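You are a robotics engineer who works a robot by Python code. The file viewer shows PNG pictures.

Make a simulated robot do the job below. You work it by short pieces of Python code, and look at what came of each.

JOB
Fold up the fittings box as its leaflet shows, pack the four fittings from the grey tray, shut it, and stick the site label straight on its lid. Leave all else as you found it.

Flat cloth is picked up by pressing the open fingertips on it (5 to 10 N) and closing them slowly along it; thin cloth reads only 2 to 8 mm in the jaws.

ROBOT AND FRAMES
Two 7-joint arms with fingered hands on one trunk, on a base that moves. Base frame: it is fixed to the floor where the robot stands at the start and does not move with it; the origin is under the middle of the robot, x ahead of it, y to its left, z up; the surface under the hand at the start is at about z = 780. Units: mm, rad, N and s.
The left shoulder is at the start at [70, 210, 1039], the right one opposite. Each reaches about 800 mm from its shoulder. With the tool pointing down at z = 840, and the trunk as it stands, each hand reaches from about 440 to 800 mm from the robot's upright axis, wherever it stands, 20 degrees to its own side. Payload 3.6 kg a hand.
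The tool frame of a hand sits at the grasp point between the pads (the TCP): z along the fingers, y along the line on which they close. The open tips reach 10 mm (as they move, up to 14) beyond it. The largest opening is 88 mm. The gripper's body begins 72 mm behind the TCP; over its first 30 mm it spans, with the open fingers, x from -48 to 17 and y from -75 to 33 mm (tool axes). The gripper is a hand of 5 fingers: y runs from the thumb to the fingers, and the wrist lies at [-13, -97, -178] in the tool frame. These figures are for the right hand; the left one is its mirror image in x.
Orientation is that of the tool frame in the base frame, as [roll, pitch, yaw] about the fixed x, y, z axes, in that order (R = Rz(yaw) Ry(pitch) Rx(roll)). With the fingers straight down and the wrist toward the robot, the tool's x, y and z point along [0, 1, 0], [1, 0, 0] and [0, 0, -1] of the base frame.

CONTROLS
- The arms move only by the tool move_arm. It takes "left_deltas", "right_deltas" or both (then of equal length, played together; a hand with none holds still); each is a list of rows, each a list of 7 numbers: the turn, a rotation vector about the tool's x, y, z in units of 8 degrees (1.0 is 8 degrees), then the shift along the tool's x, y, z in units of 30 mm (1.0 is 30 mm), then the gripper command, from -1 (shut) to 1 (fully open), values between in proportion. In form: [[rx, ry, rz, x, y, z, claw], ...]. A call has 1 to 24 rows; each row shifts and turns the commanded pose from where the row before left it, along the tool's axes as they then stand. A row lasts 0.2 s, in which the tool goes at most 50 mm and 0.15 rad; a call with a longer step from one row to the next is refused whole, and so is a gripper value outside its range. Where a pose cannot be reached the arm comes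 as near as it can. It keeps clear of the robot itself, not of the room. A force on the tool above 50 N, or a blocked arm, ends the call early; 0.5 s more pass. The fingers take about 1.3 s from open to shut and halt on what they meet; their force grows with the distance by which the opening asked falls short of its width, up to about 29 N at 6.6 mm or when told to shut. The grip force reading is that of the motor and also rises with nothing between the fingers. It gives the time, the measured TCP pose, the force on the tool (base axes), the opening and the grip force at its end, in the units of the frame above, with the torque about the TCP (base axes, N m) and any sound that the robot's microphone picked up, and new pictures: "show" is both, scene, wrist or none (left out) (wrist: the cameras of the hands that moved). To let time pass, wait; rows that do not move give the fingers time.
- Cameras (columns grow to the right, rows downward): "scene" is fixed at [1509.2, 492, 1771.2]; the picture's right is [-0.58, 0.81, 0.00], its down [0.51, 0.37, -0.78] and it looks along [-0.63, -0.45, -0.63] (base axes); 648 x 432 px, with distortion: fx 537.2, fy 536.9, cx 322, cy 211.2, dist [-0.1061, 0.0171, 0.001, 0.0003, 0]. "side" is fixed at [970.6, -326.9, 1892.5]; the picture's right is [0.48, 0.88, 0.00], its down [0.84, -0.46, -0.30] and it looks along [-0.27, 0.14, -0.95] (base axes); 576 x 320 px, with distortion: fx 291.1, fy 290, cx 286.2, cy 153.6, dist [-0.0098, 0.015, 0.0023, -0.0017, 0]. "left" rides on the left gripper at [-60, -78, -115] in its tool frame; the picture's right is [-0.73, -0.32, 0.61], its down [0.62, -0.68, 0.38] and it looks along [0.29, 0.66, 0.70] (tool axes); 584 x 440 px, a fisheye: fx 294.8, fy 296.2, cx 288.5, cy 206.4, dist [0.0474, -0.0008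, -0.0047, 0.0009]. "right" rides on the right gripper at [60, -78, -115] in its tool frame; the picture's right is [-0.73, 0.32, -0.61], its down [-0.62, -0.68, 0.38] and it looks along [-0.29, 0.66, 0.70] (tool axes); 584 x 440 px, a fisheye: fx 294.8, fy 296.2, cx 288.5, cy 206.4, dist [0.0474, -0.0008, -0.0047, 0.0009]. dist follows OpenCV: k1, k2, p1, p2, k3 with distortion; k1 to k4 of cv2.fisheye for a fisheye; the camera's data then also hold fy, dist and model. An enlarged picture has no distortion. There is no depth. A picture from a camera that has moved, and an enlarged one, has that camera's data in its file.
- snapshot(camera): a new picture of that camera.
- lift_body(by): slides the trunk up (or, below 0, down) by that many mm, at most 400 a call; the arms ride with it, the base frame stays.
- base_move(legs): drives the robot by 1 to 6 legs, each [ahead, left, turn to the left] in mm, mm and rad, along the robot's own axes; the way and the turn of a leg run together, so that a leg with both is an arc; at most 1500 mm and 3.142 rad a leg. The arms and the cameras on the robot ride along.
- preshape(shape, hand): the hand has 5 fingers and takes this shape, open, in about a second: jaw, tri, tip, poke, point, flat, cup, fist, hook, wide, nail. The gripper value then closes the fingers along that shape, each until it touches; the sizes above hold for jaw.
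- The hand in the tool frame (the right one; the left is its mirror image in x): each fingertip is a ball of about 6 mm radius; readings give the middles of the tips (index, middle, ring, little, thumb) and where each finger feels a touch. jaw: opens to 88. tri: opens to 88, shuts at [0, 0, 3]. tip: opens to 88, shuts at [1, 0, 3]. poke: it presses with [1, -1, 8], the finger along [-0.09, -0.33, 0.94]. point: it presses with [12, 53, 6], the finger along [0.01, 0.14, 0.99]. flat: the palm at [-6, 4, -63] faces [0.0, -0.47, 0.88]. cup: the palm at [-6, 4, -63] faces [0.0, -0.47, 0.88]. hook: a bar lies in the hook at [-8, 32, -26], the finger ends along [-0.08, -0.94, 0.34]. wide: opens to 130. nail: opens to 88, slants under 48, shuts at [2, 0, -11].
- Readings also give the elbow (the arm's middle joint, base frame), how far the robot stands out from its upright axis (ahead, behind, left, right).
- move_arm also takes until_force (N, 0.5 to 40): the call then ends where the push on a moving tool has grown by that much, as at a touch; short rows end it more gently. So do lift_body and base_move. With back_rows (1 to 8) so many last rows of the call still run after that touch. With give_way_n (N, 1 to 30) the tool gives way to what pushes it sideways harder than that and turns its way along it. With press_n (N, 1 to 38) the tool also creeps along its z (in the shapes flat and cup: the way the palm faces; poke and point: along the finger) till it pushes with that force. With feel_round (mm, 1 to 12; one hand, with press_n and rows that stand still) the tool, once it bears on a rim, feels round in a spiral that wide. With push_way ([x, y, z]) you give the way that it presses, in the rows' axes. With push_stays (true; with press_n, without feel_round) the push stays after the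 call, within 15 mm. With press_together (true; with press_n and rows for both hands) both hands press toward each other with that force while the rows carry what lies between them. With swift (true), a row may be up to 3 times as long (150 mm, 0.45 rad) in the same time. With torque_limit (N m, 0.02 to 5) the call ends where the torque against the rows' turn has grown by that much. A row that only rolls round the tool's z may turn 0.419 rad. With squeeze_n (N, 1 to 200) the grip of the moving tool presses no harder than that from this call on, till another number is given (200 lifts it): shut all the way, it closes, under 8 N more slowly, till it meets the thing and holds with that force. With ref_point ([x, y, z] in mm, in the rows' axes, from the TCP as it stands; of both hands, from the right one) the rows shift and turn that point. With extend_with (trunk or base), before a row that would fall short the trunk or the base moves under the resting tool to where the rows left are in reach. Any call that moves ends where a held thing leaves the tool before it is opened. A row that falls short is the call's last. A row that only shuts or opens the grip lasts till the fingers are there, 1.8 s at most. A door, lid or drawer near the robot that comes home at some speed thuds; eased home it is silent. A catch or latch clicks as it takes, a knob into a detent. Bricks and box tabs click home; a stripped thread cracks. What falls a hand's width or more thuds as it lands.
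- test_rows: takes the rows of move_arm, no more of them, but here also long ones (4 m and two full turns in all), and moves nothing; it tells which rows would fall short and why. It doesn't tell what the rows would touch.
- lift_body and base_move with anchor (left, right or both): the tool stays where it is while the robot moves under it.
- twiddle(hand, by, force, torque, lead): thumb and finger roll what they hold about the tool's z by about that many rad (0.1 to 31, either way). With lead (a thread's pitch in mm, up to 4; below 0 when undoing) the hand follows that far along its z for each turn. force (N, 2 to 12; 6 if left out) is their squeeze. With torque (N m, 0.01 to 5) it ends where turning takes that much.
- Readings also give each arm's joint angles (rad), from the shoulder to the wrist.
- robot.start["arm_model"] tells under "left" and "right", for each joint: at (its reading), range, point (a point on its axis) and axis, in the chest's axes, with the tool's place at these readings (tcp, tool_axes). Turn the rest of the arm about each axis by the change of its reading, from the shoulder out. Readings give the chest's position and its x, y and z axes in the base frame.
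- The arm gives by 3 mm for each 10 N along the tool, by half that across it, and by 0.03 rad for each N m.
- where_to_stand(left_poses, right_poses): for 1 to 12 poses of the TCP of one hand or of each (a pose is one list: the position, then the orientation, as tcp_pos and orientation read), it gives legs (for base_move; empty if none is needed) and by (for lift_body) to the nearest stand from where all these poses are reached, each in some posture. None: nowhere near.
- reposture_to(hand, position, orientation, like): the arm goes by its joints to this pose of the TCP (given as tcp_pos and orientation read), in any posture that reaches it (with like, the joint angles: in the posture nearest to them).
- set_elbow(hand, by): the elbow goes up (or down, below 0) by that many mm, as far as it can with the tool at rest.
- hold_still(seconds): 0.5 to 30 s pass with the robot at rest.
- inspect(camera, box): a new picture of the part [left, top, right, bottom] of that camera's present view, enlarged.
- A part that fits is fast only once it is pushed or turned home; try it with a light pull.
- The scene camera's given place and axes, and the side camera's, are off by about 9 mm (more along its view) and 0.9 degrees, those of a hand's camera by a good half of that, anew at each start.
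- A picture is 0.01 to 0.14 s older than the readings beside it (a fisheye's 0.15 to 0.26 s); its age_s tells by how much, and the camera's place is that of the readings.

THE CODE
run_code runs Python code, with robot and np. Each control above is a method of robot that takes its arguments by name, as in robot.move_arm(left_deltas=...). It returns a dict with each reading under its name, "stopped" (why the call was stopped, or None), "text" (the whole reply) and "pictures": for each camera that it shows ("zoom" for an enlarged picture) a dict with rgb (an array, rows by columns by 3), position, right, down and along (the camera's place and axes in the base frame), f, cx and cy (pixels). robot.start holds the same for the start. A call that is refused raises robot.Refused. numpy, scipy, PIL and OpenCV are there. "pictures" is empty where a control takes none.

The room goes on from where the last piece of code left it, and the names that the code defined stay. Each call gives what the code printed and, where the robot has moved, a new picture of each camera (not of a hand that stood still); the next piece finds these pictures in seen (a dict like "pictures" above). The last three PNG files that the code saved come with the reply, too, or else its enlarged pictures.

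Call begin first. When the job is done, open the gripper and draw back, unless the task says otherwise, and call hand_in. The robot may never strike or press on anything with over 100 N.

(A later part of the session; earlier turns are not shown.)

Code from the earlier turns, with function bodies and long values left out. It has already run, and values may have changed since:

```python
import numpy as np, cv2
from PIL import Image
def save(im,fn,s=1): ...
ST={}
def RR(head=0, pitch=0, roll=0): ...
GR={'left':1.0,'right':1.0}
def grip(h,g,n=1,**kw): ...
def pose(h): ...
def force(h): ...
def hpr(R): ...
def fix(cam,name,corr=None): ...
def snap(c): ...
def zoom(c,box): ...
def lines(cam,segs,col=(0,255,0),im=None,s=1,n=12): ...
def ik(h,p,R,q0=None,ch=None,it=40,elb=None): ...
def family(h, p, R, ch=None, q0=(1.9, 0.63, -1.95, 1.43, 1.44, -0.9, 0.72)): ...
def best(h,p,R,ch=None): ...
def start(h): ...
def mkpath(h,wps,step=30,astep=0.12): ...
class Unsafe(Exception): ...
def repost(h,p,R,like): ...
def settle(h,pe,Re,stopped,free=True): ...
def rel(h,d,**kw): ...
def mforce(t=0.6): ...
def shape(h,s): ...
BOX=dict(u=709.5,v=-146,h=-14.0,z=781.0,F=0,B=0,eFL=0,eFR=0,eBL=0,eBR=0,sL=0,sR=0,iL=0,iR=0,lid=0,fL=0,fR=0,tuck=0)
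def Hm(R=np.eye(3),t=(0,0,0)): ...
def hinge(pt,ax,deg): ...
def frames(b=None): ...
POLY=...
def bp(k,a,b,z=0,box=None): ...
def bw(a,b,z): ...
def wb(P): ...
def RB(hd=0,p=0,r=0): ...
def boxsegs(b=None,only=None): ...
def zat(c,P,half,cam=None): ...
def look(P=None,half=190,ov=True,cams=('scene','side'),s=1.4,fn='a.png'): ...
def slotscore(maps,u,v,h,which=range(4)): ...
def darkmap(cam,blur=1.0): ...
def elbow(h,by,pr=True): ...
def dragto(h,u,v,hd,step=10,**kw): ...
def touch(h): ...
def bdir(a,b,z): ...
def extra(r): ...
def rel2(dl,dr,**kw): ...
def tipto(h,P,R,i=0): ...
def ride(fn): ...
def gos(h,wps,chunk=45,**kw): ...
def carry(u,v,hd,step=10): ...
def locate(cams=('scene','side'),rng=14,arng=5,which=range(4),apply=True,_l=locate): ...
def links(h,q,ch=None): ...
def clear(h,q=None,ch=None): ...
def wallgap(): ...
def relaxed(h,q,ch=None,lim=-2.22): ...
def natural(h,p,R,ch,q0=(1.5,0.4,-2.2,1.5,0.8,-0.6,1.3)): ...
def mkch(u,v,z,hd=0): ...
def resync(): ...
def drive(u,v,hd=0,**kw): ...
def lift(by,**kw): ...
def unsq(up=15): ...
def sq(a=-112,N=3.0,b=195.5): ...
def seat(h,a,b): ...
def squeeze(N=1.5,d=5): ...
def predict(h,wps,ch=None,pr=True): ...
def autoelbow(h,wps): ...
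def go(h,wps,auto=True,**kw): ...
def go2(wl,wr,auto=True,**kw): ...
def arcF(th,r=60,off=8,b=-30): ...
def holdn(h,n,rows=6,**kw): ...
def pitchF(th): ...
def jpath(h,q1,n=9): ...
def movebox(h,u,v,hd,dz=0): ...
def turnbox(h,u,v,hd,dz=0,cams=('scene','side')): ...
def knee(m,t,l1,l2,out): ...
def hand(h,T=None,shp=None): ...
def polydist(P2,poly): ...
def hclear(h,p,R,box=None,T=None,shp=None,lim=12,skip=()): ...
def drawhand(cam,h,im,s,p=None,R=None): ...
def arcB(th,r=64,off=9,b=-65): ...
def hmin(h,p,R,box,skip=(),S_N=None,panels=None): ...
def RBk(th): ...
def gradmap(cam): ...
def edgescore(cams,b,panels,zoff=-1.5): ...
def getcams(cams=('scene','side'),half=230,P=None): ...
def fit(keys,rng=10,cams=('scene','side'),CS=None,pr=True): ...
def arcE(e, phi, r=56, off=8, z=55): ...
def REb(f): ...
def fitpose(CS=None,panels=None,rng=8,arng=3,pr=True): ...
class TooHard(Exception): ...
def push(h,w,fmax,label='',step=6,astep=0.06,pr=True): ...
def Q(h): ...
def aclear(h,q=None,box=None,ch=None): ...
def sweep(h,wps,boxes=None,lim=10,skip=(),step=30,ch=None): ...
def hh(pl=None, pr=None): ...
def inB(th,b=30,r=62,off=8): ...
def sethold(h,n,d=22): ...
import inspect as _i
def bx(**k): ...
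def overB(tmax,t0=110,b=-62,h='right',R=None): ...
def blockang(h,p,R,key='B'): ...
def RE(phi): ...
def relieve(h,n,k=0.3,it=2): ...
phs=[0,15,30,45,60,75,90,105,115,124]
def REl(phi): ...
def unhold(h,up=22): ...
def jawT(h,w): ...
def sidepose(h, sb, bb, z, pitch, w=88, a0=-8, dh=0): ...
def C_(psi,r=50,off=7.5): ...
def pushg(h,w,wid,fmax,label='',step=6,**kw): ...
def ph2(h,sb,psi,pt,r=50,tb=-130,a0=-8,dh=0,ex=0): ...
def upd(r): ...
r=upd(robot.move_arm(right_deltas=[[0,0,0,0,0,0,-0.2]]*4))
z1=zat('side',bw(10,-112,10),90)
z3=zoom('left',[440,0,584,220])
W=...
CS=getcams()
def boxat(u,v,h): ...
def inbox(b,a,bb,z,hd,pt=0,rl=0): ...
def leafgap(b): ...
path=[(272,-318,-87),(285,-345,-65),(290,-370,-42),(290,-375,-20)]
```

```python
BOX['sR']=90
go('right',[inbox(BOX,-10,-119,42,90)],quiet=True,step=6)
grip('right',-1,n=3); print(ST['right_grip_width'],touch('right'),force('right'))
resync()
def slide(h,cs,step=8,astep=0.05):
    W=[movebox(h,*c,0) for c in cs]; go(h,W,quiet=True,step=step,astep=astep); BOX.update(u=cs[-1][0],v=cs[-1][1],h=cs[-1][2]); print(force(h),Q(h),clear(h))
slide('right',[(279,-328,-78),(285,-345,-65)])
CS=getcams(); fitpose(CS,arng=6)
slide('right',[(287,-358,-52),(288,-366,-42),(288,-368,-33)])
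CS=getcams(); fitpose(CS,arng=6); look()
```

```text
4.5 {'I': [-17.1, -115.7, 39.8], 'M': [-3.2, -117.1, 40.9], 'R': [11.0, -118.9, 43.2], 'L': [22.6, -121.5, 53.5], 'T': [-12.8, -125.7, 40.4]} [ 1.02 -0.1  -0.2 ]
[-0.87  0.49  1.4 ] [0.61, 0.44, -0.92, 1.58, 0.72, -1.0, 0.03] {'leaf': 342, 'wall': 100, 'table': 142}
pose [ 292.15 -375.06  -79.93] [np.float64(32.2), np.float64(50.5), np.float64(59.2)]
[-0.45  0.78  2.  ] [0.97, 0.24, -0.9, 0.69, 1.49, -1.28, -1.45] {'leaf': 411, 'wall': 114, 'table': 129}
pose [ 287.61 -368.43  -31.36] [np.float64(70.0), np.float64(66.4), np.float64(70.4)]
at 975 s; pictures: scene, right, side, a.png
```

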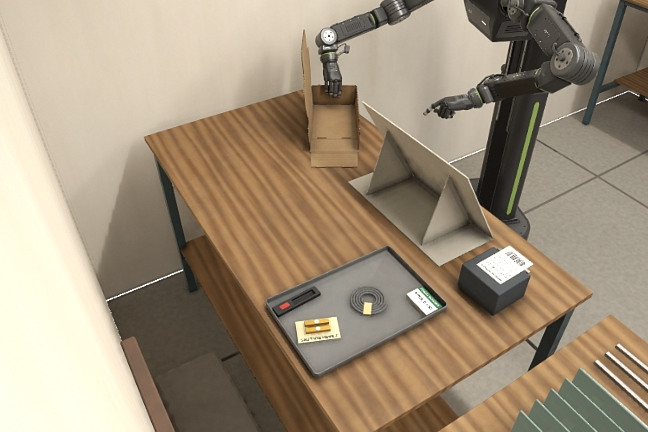

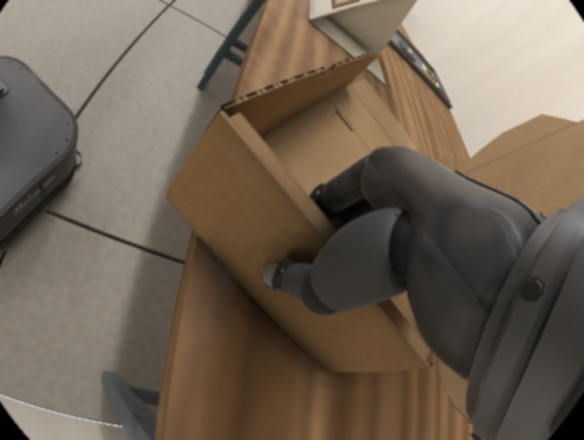

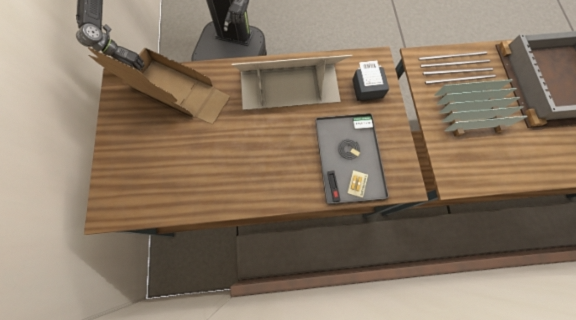

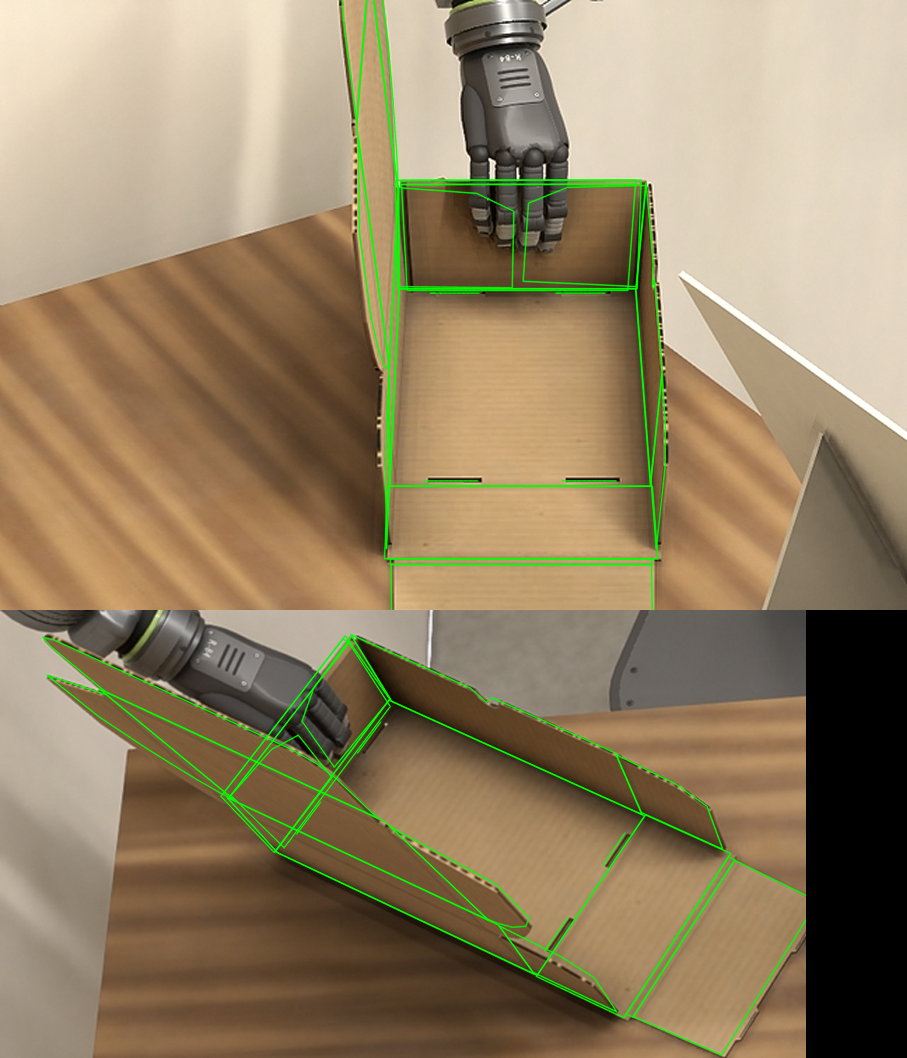

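```python
grip('right',-0.1,n=3); resync()
p,R=pose('right')
Wg=[(p+[0,0,65],R),inbox(BOX,-45,-85,115,45,5),inbox(BOX,-81,-45,110,0,0),inbox(BOX,-81,-45,52,0,0)]
sweep('right',Wg,lim=12)
q=np.array(ST['right_joint angles'])
for w in Wg: q,e=ik('right',*w,q,it=100)
for c in [(288,-368,-31),(288,-372,-10),(284,-368,10),(278,-355,30),(272,-345,45),(272,-345,60)]:
    b=boxat(*c); w=inbox(b,-81,-45,52,0)
    q,e=ik('right',*w,q,it=100); print('  ',c,np.round(q,2),round(e,3),clear('right',q),aclear('right',q,b),leafgap(b),hclear('left',*pose('left'),box=b,lim=80))
```

```text
0 [1.01, 0.33, -0.89, 0.91, 1.5, -1.37, -1.27] e0.000 [412, 102, 148] (37, 'fR') {}
1 [0.73, 0.49, -0.9, 1.66, 0.66, -1.06, 0.28] e0.000 [373, 72, 193] (77, 'fR') {}
2 [1.27, 0.32, -1.69, 1.64, 0.61, -1.41, 1.68] e0.000 [287, 91, 201] (165, 'rR') {}
3 [1.18, 0.28, -1.75, 1.52, 0.52, -1.31, 1.71] e0.000 [270, 123, 145] (129, 'F') {}
   (288, -368, -31) [ 1.19  0.28 -1.76  1.52  0.53 -1.3   1.71] 0.0 {'leaf': 270, 'wall': 130, 'table': 145} (129, 'F') 51 {}
   (288, -372, -10) [ 1.25  0.44 -1.82  1.56  0.58 -0.95  1.37] 0.0 {'leaf': 329, 'wall': 88, 'table': 144} (129, 'F') 44 {}
   (284, -368, 10) [ 1.34  0.49 -1.93  1.45  0.84 -0.58  0.91] 0.0 {'leaf': 374, 'wall': 73, 'table': 141} (130, 'F') 40 {}
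   (278, -355, 30) [ 1.43  0.41 -2.08  1.23  1.72 -0.35 -0.12] 0.001 {'leaf': 379, 'wall': 83, 'table': 138} (130, 'F') 67 {}
   (272, -345, 45) [ 1.27  0.36 -1.77  0.96  2.   -0.63 -0.82] 0.0 {'leaf': 378, 'wall': 108, 'table': 138} (130, 'F') 128 {}
   (272, -345, 60) [ 1.21 -0.   -1.56  0.19  2.18 -1.06 -1.49] 0.003 {'leaf': 380, 'wall': 149, 'table': 139} (130, 'F') 170 {}
at 977 s; pictures: scene, right, side
```

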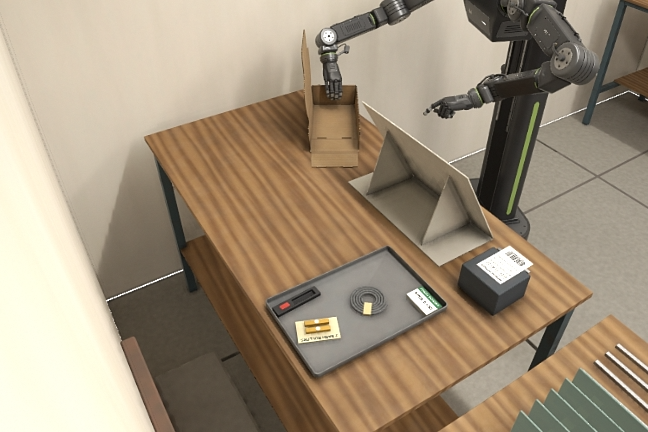

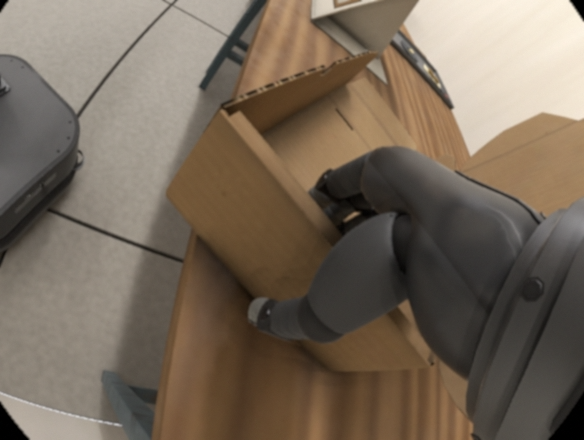

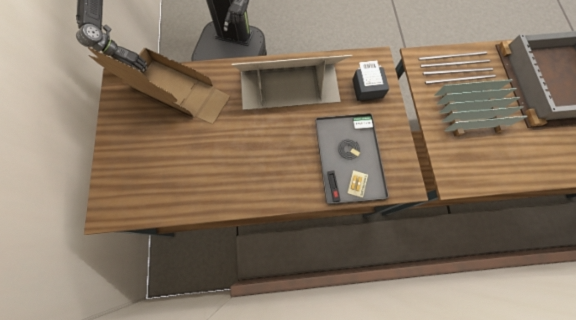

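```python
Wg=[(p+[0,0,65],R),inbox(BOX,-45,-85,115,50,8),inbox(BOX,-81,-40,110,10,8),inbox(BOX,-81,-40,52,10,7)]
go('right',Wg,quiet=True,step=20); print(Q('right'),clear('right'))
grip('right',-1,n=3); print(ST['right_grip_width'],touch('right'),force('right')); resync()
CS=getcams(); fitpose(CS,arng=6)
slide('right',[(288,-372,-20),(288,-374,-10)])
CS=getcams(); fitpose(CS,arng=6); print(leafgap(BOX))
slide('right',[(286,-374,2),(284,-370,12)])
CS=getcams(); fitpose(CS,arng=6); print(leafgap(BOX)); look()
```

```text
[1.0, 0.35, -1.58, 1.61, 0.23, -1.28, 1.52] {'leaf': 280, 'wall': 121, 'table': 143}
0.0 {'I': [-81.1, -36.8, 49.9], 'M': [-82.9, -52.6, 49.9], 'R': [-83.0, -65.1, 51.5], 'T': [-83.4, -42.3, 49.8]} [-0.16  0.37 -0.7 ]
pose [ 288.5  -374.92  -34.87] [np.float64(66.2), np.float64(66.3), np.float64(66.2)]
[0.01 0.22 0.9 ] [1.1, 0.54, -1.66, 1.62, 0.4, -0.8, 1.15] {'leaf': 349, 'wall': 70, 'table': 142}
pose [ 292.92 -392.15  -22.26] [np.float64(68.4), np.float64(63.8), np.float64(69.2)]
66
[-0.52  0.43  0.  ] [1.67, 0.31, -2.57, 1.35, 0.92, 0.19, 0.91] {'leaf': 376, 'wall': 88, 'table': 132}
pose [ 277.93 -368.72   11.08] [np.float64(46.5), np.float64(47.1), np.float64(47.0)]
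40
at 990 s; pictures: scene, right, side, a.png
```

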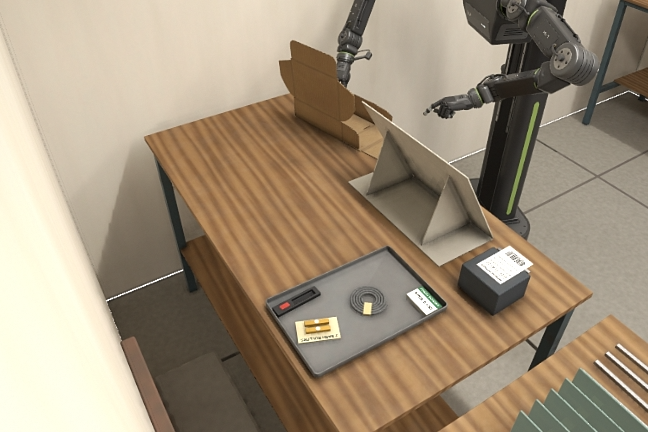

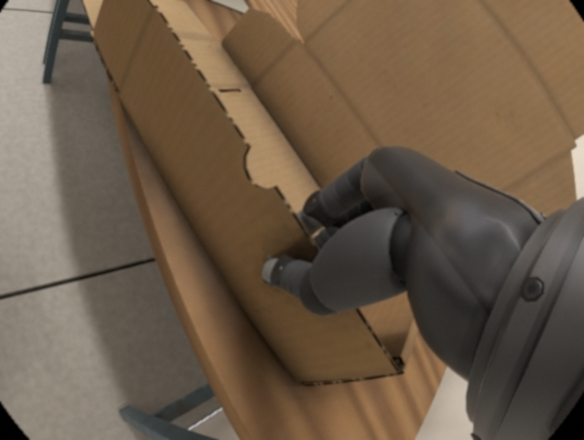

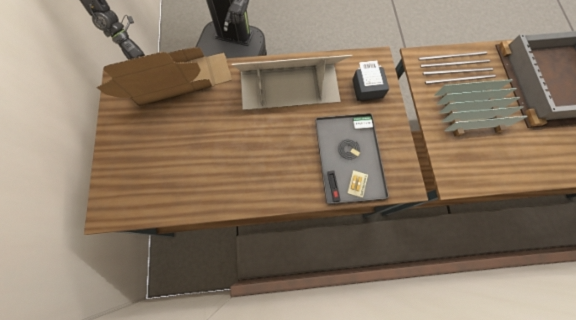

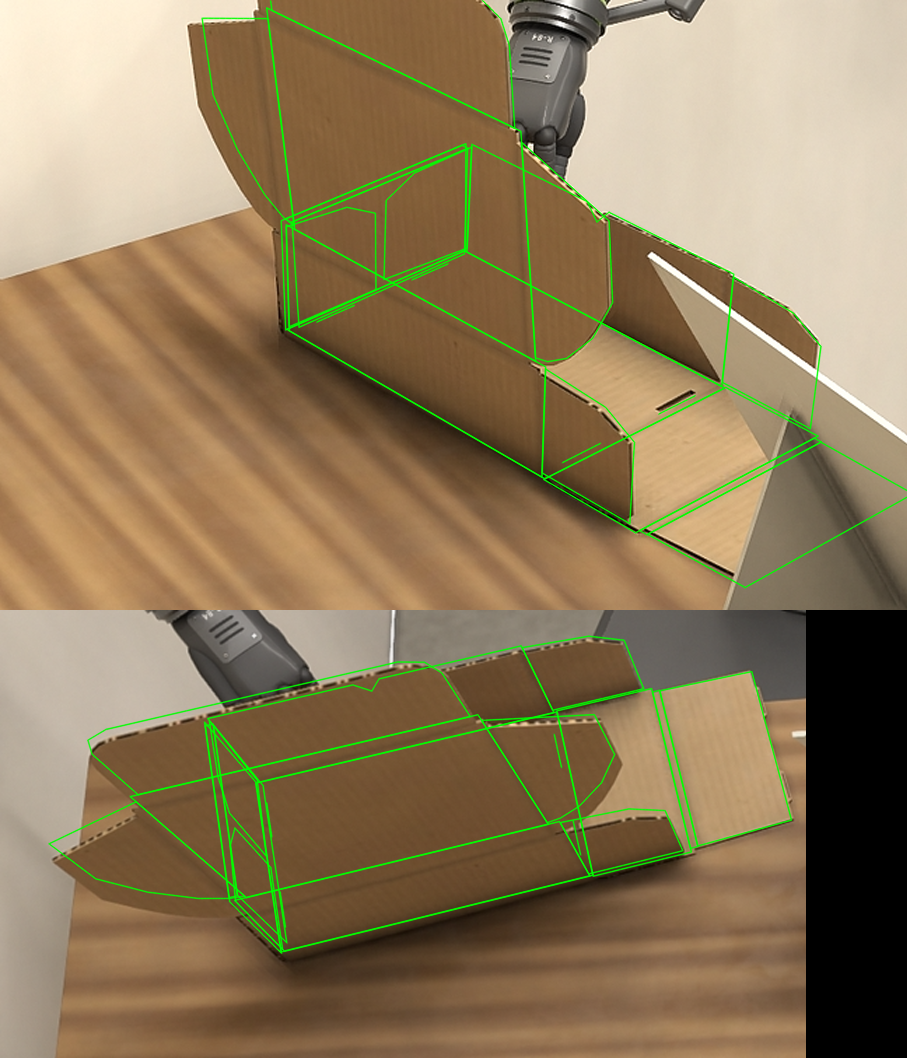

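```python
print(hpr(pose('right')[1]),Q('right'),ST['right_elbow'])
W=[movebox('right',*c,0) for c in [(276,-362,22),(274,-352,34),(272,-340,45)]]
sweep('right',W,lim=-50); go('right',W,test=True,auto=False)
```

```text
[37.75  7.31  0.12] [1.67, 0.31, -2.57, 1.35, 0.92, 0.19, 0.91] [-284.2, -493.7, 1219.5]
0 [1.61, 0.27, -2.57, 1.14, 0.46, 0.43, 1.25] e0.000 [379, 91, 129] (107, 'F') {}
1 [1.52, 0.18, -2.57, 0.84, 0.31, 0.74, 1.29] e0.000 [379, 107, 129] (98, 'F') {}
2 [1.28, -0.02, -2.57, 0.19, 0.23, 1.19, 1.31] e0.004 [371, 131, 129] (94, 'rR') {}
predict right worst {'leaf': 371, 'wall': 71, 'table': 129} end {'leaf': 371, 'wall': 131, 'table': 130} err 0.004 q [1.28, -0.02, -2.57, 0.19, 0.23, 1.19, 1.31] elbow [ -37. -468. 1104.]
['every row is in reach']
at 990 s; pictures: scene, side
```

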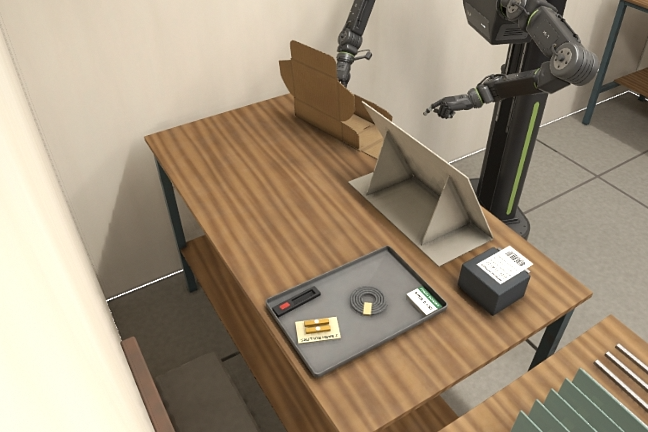

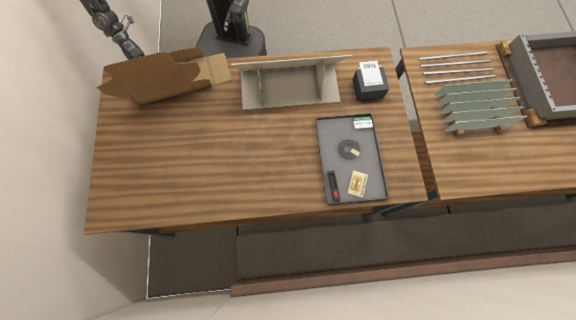

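```python
W=[movebox('right',*c,0) for c in [(276,-358,22),(274,-342,34),(272,-322,44)]]
go('right',W,quiet=True,step=8,astep=0.05,auto=False); BOX.update(u=272,v=-322,h=44); print(Q('right'),clear('right'),force('right'))
grip('right',-0.2,n=3); resync()
rel('right',(0,0,65),step=10,quiet=True,auto=False)
CS=getcams(); fitpose(CS,arng=6); fit(['F','B','lid'],CS=CS); look(); print(leafgap(BOX),Q('right'))
```

```text
[1.39, 0.07, -2.45, 0.53, 0.12, 0.98, 1.33] {'leaf': 352, 'wall': 151, 'table': 129} [ 1.38 -0.16  1.  ]
pose [ 265.09 -318.99   51.98] [np.float64(32.9), np.float64(32.9), np.float64(33.2)]
{'F': (87.8, [82.0, 89.0]), 'B': (85.2, [93.0, 85.0]), 'lid': (1.2, [2.0, 1.0])}
124 [1.54, 0.23, -2.21, 0.83, -0.22, 0.9, 1.53]
at 997 s; pictures: scene, right, side, a.png
```

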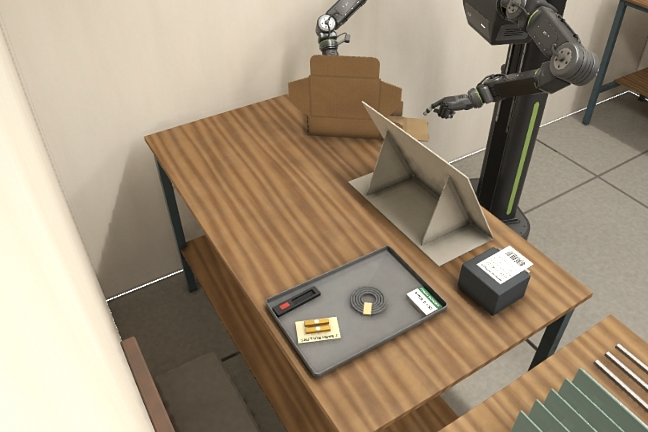

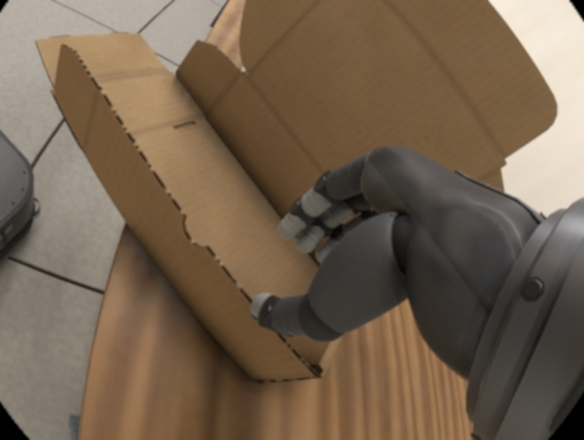

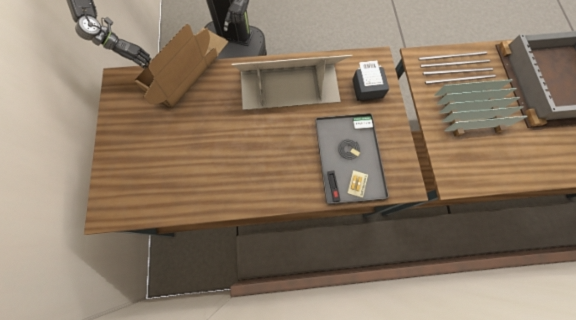

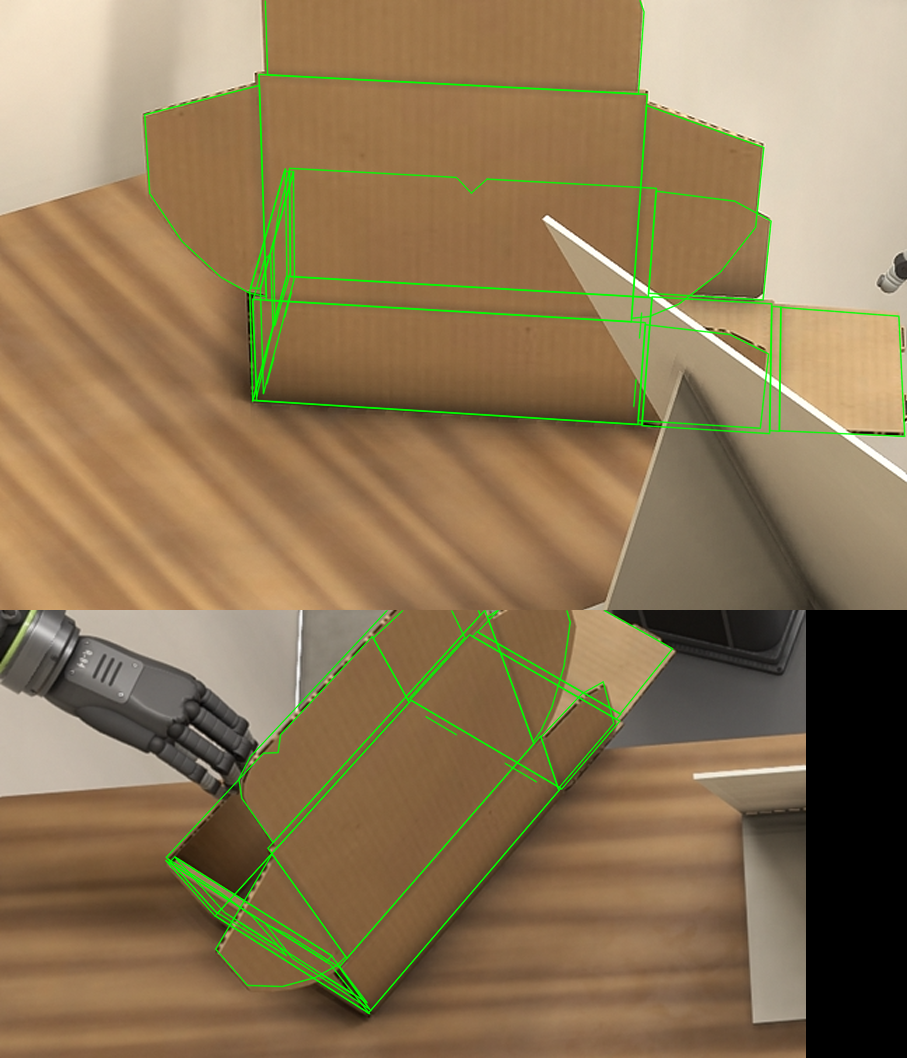

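```python
BOX.update(B=88,lid=-2)
def M(a,b,z): return bw(a,-b,z)
def RM(hd,p=0,r=0): return RB(-hd,p,-r)
p,R=pose('right')
W=[(p+[-20,-5,25],R),(np.array([60,-400,930.]),RR(20,15,0))]
sweep('right',W)
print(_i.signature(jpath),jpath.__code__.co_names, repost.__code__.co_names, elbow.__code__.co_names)
```

```text
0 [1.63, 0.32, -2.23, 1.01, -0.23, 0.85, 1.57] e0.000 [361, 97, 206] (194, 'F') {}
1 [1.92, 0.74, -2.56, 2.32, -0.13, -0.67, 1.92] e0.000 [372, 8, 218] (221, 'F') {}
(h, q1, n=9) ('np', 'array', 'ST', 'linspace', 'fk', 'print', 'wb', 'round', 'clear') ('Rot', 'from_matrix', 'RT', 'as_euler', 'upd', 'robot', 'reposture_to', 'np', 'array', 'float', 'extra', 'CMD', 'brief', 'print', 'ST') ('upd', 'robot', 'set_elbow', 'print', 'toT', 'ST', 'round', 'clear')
at 997 s; pictures: none, as the robot has not moved
```

```python
go('right',[W[0]],quiet=True,auto=False)
drive(-310,-60,-20); lift(30); resync()
print(Q('right'),clear('right'),Q('left'),clear('left'))
tgt=(np.array([70,-330,920.]),RR(5,22,0))
q1,e=ik('right',*tgt,np.array([0.33,0.5,-1.02,1.9,-0.14,-0.7,0.73]),it=100); print(np.round(q1,2),e)
jpath('right',q1)
```

```text
base T [-309.77  -59.05] hd -20.6 None {'leaf': 175, 'wall': 779, 'table': 226} {'leaf': 259, 'wall': 208, 'table': 222} 319
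chest [-305.02  -56.43 1242.2 ] None {'leaf': 188, 'wall': 776, 'table': 246} {'leaf': 265, 'wall': 205, 'table': 249} 317
[1.64, 0.33, -2.22, 1.05, -0.23, 0.83, 1.58] {'leaf': 265, 'wall': 205, 'table': 249} [0.43, 1.54, -1.56, 2.5, -0.78, -0.95, 1.91] {'leaf': 188, 'wall': 776, 'table': 246}
[ 0.26  0.92 -0.84  2.25  0.09 -0.81  0.84] 0.0005286440262786633
  tip [ 11.  54. 172.] tcp [ 226. -301.  955.] {'leaf': 265, 'wall': 205, 'table': 249}
  tip [ 48.  98. 146.] tcp [ 213. -243.  924.] {'leaf': 211, 'wall': 196, 'table': 199}
  tip [ 72. 128. 140.] tcp [ 202. -205.  913.] {'leaf': 180, 'wall': 188, 'table': 171}
  tip [ 79. 140. 143.] tcp [ 193. -189.  914.] {'leaf': 172, 'wall': 178, 'table': 164}
  tip [ 68. 140. 148.] tcp [ 183. -195.  918.] {'leaf': 183, 'wall': 167, 'table': 171}
  tip [ 40. 133. 150.] tcp [ 169. -219.  920.] {'leaf': 210, 'wall': 157, 'table': 187}
  tip [ -2. 127. 148.] tcp [ 146. -253.  920.] {'leaf': 249, 'wall': 148, 'table': 211}
  tip [-53. 126. 145.] tcp [ 113. -292.  919.] {'leaf': 298, 'wall': 142, 'table': 241}
  tip [-110.  134.  144.] tcp [  70. -330.  920.] {'leaf': 351, 'wall': 137, 'table': 276}
at 1001 s; pictures: scene, right, left, side
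```

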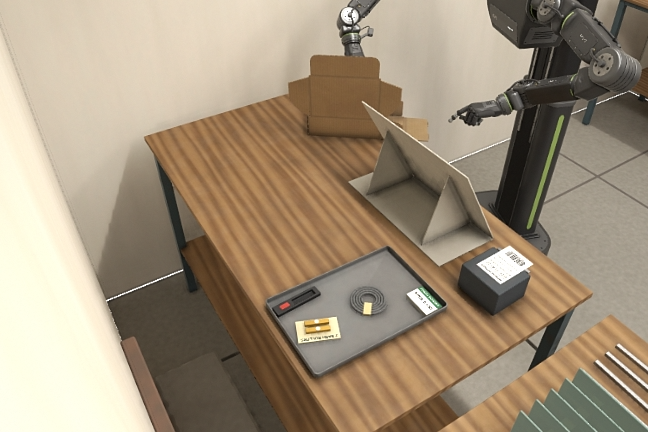

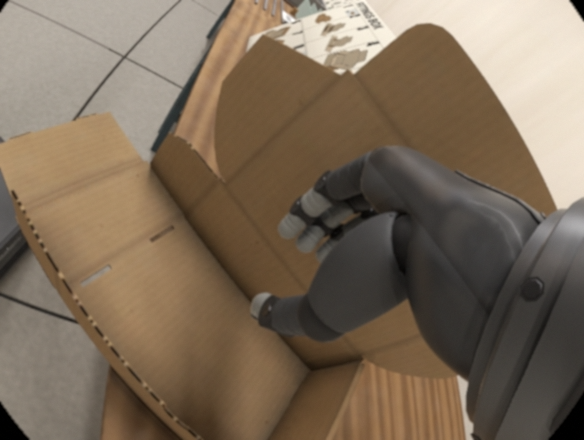

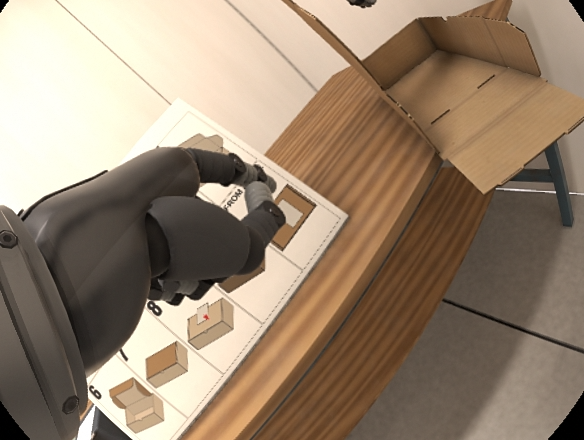

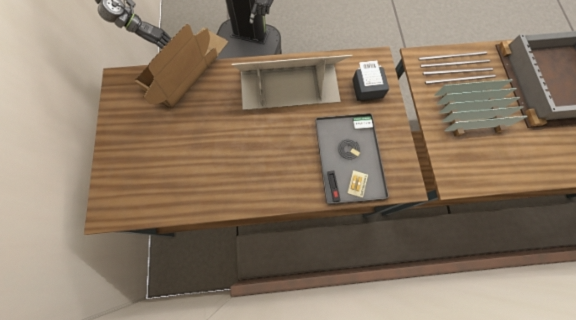

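```python
W=[(np.array([150,-350,950.]),RR(45,10,0)),(np.array([70,-340,930.]),RR(5,20,0))]
sweep('right',W); go('right',W,quiet=True,auto=False,step=20); print(Q('right'),clear('right'))
shape('right','point')
elbow('right',-200); print(Q('right'))
elbow('left',-200); print(Q('left'))
```

```text
0 [1.84, 0.69, -2.41, 1.68, -0.24, 0.23, 1.79] e0.000 [283, 128, 246] (200, 'tuck') {}
1 [1.69, 0.89, -2.43, 2.26, -0.23, -0.86, 1.94] e0.000 [341, 102, 256] (228, 'eFL') {}
[1.53, 0.98, -2.23, 2.27, -0.16, -0.84, 1.76] {'leaf': 361, 'wall': 99, 'table': 287}
   right elbow -> [-346. -494. 1020.] {'leaf': 362, 'wall': 162, 'table': 287}
[0.11, 0.8, -0.56, 2.27, 0.28, -0.9, 0.55]
   left elbow -> [-209.  394. 1109.] {'leaf': 189, 'wall': 776, 'table': 248}
[-0.96, 0.93, 0.1, 2.51, -0.32, -0.57, 1.07]
at 1011 s; pictures: scene, right, side
```

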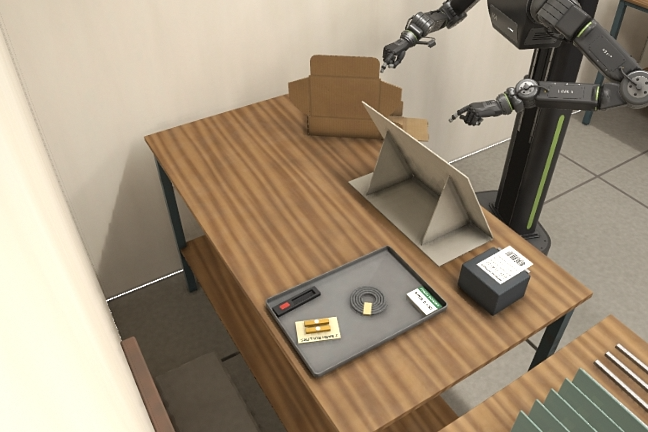

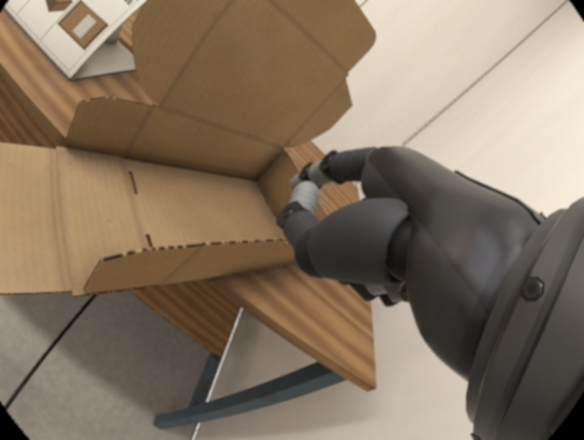

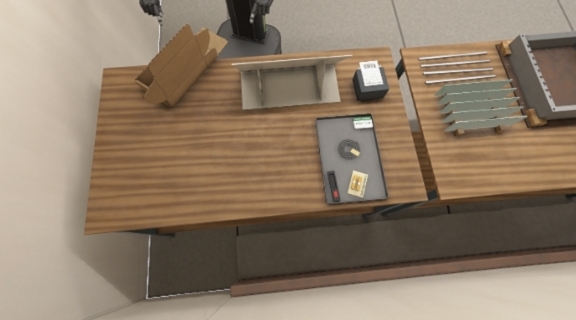

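```python
resync()
go('left',[tipto('left',M(10,-250,120),RM(88,22,0))],quiet=True); print(Q('left'))
drive(-304,-87,-36,anchor='both'); lift(15,anchor='both'); resync(); print(Q('left'),Q('right'))
def ovl(c,fn,s=1.6,cam=None):
    cam=cam or snap(c); im=Image.fromarray(cam['rgb']).resize((int(cam['rgb'].shape[1]*s),int(cam['rgb'].shape[0]*s)),Image.LANCZOS)
    im=lines(cam,boxsegs(),im=im,s=s); save(im,fn); return cam
cr=ovl('right','r.png'); cl=ovl('left','l.png')
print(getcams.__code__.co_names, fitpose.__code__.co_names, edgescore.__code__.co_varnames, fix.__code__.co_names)
```

```text
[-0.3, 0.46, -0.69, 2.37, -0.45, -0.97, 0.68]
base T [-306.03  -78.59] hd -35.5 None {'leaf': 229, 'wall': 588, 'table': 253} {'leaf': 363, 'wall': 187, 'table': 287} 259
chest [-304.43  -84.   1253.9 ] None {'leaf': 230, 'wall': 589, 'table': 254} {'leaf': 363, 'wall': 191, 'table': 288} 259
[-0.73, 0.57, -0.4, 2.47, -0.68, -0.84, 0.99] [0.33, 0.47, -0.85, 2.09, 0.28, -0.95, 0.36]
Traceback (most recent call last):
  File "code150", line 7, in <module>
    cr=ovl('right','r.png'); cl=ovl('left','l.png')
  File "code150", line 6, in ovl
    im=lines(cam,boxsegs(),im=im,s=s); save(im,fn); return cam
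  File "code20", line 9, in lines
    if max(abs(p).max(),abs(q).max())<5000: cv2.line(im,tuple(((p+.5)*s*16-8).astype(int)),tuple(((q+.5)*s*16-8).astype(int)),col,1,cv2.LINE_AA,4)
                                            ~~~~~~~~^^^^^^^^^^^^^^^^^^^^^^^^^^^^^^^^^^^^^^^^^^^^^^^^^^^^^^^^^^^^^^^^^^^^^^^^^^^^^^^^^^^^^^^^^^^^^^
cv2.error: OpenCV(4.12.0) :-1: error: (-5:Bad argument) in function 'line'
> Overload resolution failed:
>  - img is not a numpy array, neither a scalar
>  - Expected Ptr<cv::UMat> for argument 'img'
at 1017 s; pictures: scene, left, side
```

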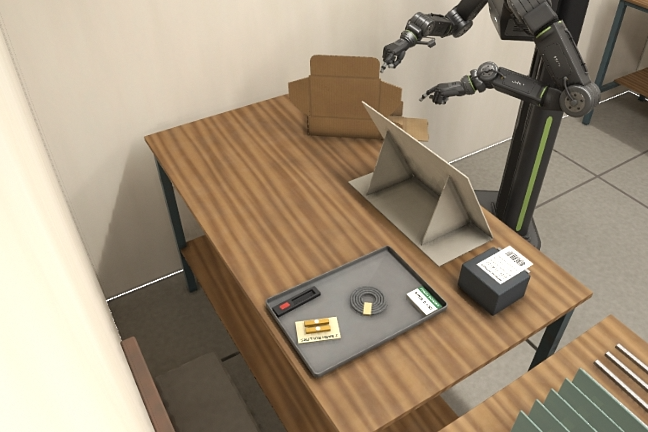

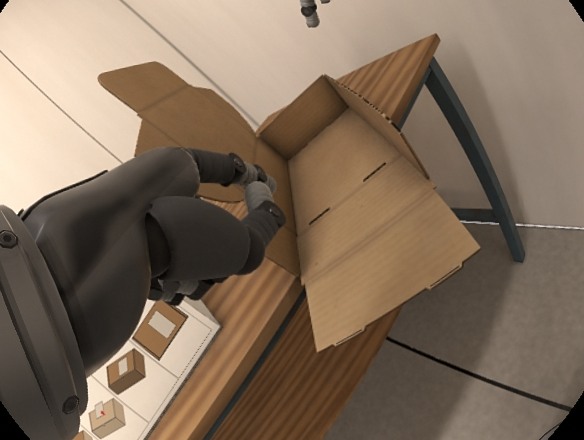

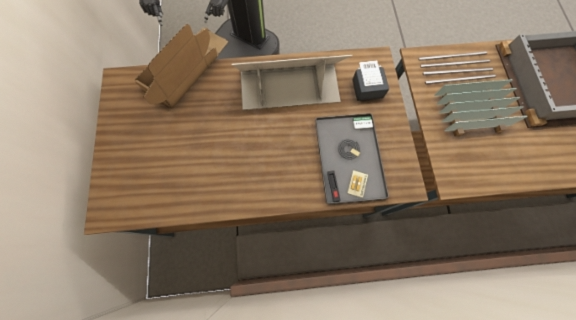

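```python
def ovl(c,fn,s=1.8,cam=None):
    cam=cam or snap(c); im=cv2.resize(np.ascontiguousarray(cam['rgb']),None,fx=s,fy=s,interpolation=cv2.INTER_CUBIC)
    im2=lines(cam,boxsegs(),im=im,s=s); Image.fromarray(im if im2 is None else np.asarray(im2)).save(fn); return cam
cr=ovl('right','r.png'); cl=ovl('left','l.png')
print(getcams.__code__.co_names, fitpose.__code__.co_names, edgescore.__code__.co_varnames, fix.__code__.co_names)
```

```text
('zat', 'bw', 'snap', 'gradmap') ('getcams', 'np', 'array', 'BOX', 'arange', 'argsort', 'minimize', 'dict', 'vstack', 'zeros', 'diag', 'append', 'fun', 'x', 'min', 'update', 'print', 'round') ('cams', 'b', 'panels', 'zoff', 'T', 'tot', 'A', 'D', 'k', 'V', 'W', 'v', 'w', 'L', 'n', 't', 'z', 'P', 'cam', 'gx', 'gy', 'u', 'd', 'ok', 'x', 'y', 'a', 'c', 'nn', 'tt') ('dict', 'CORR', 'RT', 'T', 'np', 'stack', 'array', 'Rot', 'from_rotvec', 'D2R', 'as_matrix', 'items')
at 1017 s; pictures: r.png, l.png
```

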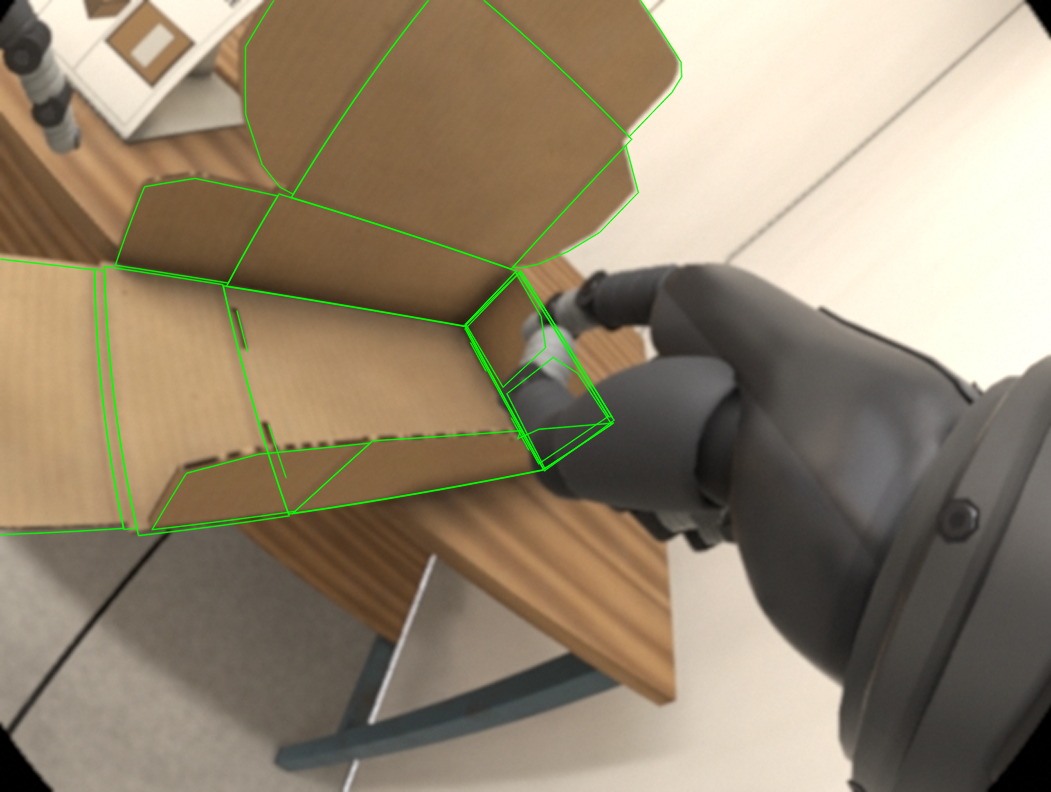

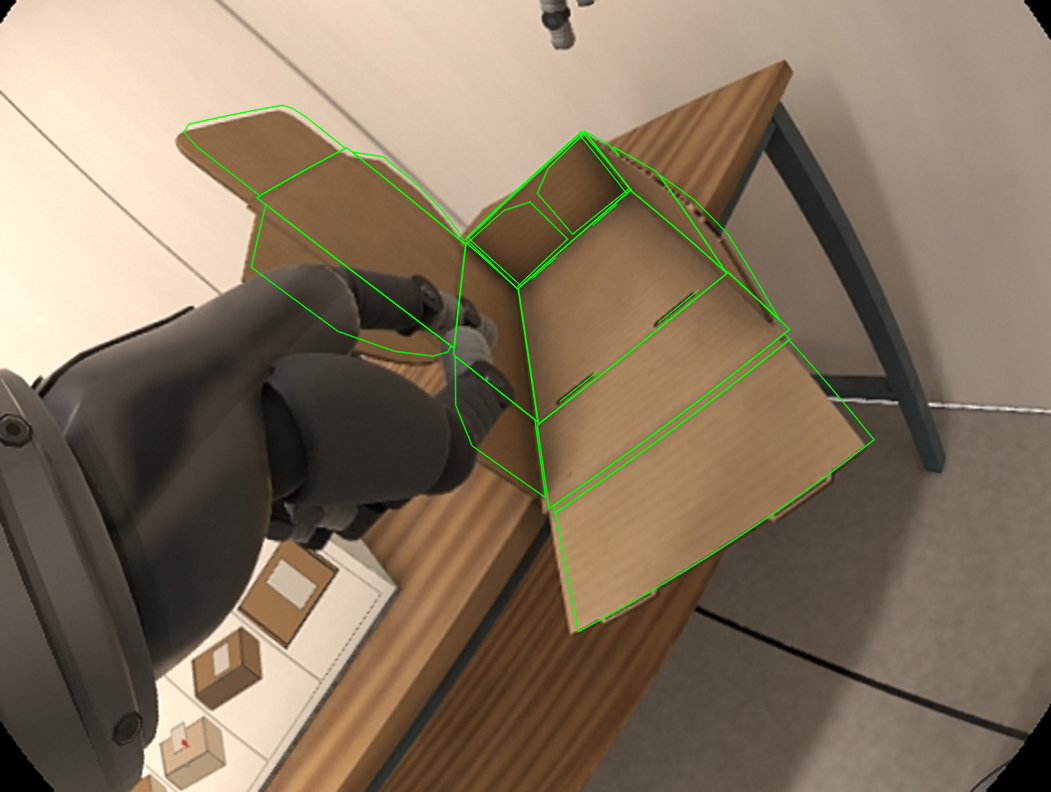

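```python
def wcams(cs=('left','right')):
    out=[]
    for c in cs:
        cam=snap(c); out.append((cam,)+tuple(gradmap(cam)))
    return out
CS0=getcams(); print(type(CS0),len(CS0),[type(x) for x in CS0[0]])
try:
    CS=getcams(('scene','side','left','right'))
except Exception as e: print('err',e); CS=CS0+wcams()
fitpose(CS,rng=4,arng=2); fit([('F',5),('B',5),('lid',6),('sL',5)],CS=CS)
Rh=RM(82,-3,0)
W=[tipto('left',M(0,-140,125),RM(86,18)),tipto('left',M(0,30,110),RM(82,8)),tipto('left',M(3,45,20),Rh)]
sweep('left',W)
hp=tipto('left',M(3,45,6),Rh)
def REr(phi): return RM(np.interp(phi,[0,60,90,125],[70,80,85,92]),30,0)
Wr=[tipto('right',M(-125,-110,60),RM(55,22)),tipto('right',arcE('eFL',-10,62,12,22),RM(68,28))]
Wa=[tipto('right',arcE('eFL',p,62,7.5,20),REr(p)) for p in phs]
sweep('right',Wr+Wa[::3],boxes=[{}]*2+[{'eFL':p} for p in phs[::3]],lim=9); print([hh(hp,w)[0] for w in Wr+Wa])
```

```text
<class 'list'> 2 [<class 'dict'>, <class 'tuple'>]
pose [ 267.51 -315.98   51.89] [np.float64(94.5), np.float64(94.5), np.float64(94.5)]
{'F': (87.2, [85.0, 86.0, 88.0, 88.0]), 'B': (86.7, [89.0, 88.0, 84.0, 93.0]), 'lid': (-0.3, [1.0, 0.0, -1.0, -1.0]), 'sL': (0.7, [2.0, 1.0, 1.0, 0.0])}
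0 [-0.23, 0.49, -0.46, 2.29, -0.3, -1.11, 0.78] e0.000 [207, 515, 208] (136, 'fL') {}
1 [0.37, 0.28, -0.48, 1.68, -0.02, -1.22, 0.62] e0.000 [206, 406, 177] (36, 'fL') {}
2 [0.47, 0.21, -0.49, 1.29, 0.09, -1.11, 0.56] e0.000 [188, 389, 111] (10, 'fL') {}
0 [0.11, 0.41, -0.79, 1.83, -0.01, -0.62, 0.45] e0.000 [356, 201, 228] (173, 'eFL') {}
1 [-0.36, 0.02, -0.56, 1.75, -0.75, -0.37, 0.64] e0.000 [322, 272, 232] (142, 'iL') {}
2 [-0.42, -0.13, -0.48, 1.68, -0.93, -0.25, 0.68] e0.001 [306, 375, 241] (128, 'iL') {'Id/eFL': -2, 'Im/eFL': 1, 'Ip/eFL': 6}
3 [-0.42, -0.4, -0.43, 1.5, -1.64, -0.27, 1.19] e0.001 [254, 375, 199] (92, 'iL') {'Id/eFL': -2, 'Im/eFL': 6, 'Tp/iL': 9, 'Td/iL': 9}
4 [-0.19, -0.4, -0.55, 1.25, -1.66, -0.58, 1.4] e0.000 [216, 375, 148] (66, 'iL') {'Id/eFL': -1, 'Im/eFL': 7}
5 [-0.01, -0.4, -0.61, 1.08, -1.58, -0.78, 1.51] e0.000 [186, 375, 117] (54, 'iL') {'Id/eFL': 0, 'Im/eFL': 6, 'Rp/eFL': 9, 'Rm/eFL': 9}
[66, 124, 125, 123, 119, 113, 105, 96, 86, 74, 65, 58]
at 1017 s; pictures: none, as the robot has not moved
```

```python
Rh=RM(77,-3,0)
W=[tipto('left',M(0,-140,125),RM(84,18)),tipto('left',M(0,30,110),RM(77,8)),tipto('left',M(3,45,20),Rh)]
hp=tipto('left',M(3,45,6),Rh)
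def REr(phi): return RM(np.interp(phi,[0,60,90,125],[68,78,83,90]),28,0)
Wa=[tipto('right',arcE('eFL',p,62,7.5,21),REr(p)) for p in phs]
sweep('left',W[-1:]); print([hh(hp,w)[0] for w in Wr+Wa])
go('right',[tipto('right',M(-150,-110,90),RM(52,22))],quiet=True)
go('left',W,quiet=True); sethold('left',11); relieve('left',11,it=1)
go('right',Wr,quiet=True,step=18); print(Q('right'))
for p,w in list(zip(phs,Wa))[1:7]:
    push('right',w,4,'e%d'%p)
for p in (102,113,125):
    push('right',tipto('right',arcE('eFL',p,62,7.5,19),REr(p)),4,'e%d'%p)
print(Q('right'))
go('right',[tipto('right',arcE('eFL',p,62,7.5,21),REr(p)) for p in (105,90,75,60)],quiet=True,step=10); print(touch('right'))
BOX['eFL']=88; CS=getcams(('scene','side','left','right')); fit([('F',5),('eFL',15)],CS=CS); cl=ovl('left','l.png'); cr=ovl('right','r.png')
```

```text
0 [0.47, 0.17, -0.48, 1.28, 0.01, -1.15, 0.65] e0.000 [191, 377, 111] (20, 'fL') {}
[62, 126, 127, 124, 114, 106, 96, 86, 74, 62, 56, 51]
holder left [  4.93 -44.53   6.4 ] {'I': [5.4, -44.7, 1.1]} True
left [ 261.84 -308.58  788.2 ] hpr [-24.87  -1.7   -0.46] F [-1.72  2.19 10.2 ] w 80.5 gf 0.1 elb [ 30.  -7. 995.]
relieve [-1.46  2.09 10.5 ] [  5.14 -44.71   5.31]
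[-0.37, 0.0, -0.54, 1.76, -0.69, -0.35, 0.56]
e15 Fbox [-0.69  0.03 -0.26] {'I': [-66.9, 177.1, 18.7]}
e30 Fbox [-0.92  0.44  0.33] {'I': [-50.8, 171.9, 19.5]}
e45 Fbox [-0.89  0.89  0.09] {'I': [-36.8, 164.3, 20.1]}
e60 Fbox [-0.13  1.01 -0.3 ] {'I': [-25.4, 152.6, 19.7]}
e75 Fbox [-0.97  0.7  -0.12] {'I': [-24.9, 134.9, 21.4]}
e90 Fbox [ 0.49  0.49 -0.13] {'I': [-18.7, 120.5, 19.9]}
e102 Fbox [-0.01  0.68  0.39] {'I': [-20.3, 107.6, 17.3]}
e113 Fbox [ 0.24  0.64 -0.44] {'I': [-20.5, 94.7, 14.0]}
e125 Fbox [ 0.12  0.58 -0.38] {'I': [-26.5, 83.5, 16.3]}
[0.44, -0.1, -1.4, 1.13, -0.76, -1.25, 1.69]
{}
{'F': (87.6, [90.0, 86.0, 88.0, 88.0]), 'eFL': (100.8, [73.0, 74.0, 73.0, 102.0])}
at 1050 s; pictures: scene, right, left, side, l.png, r.png
```

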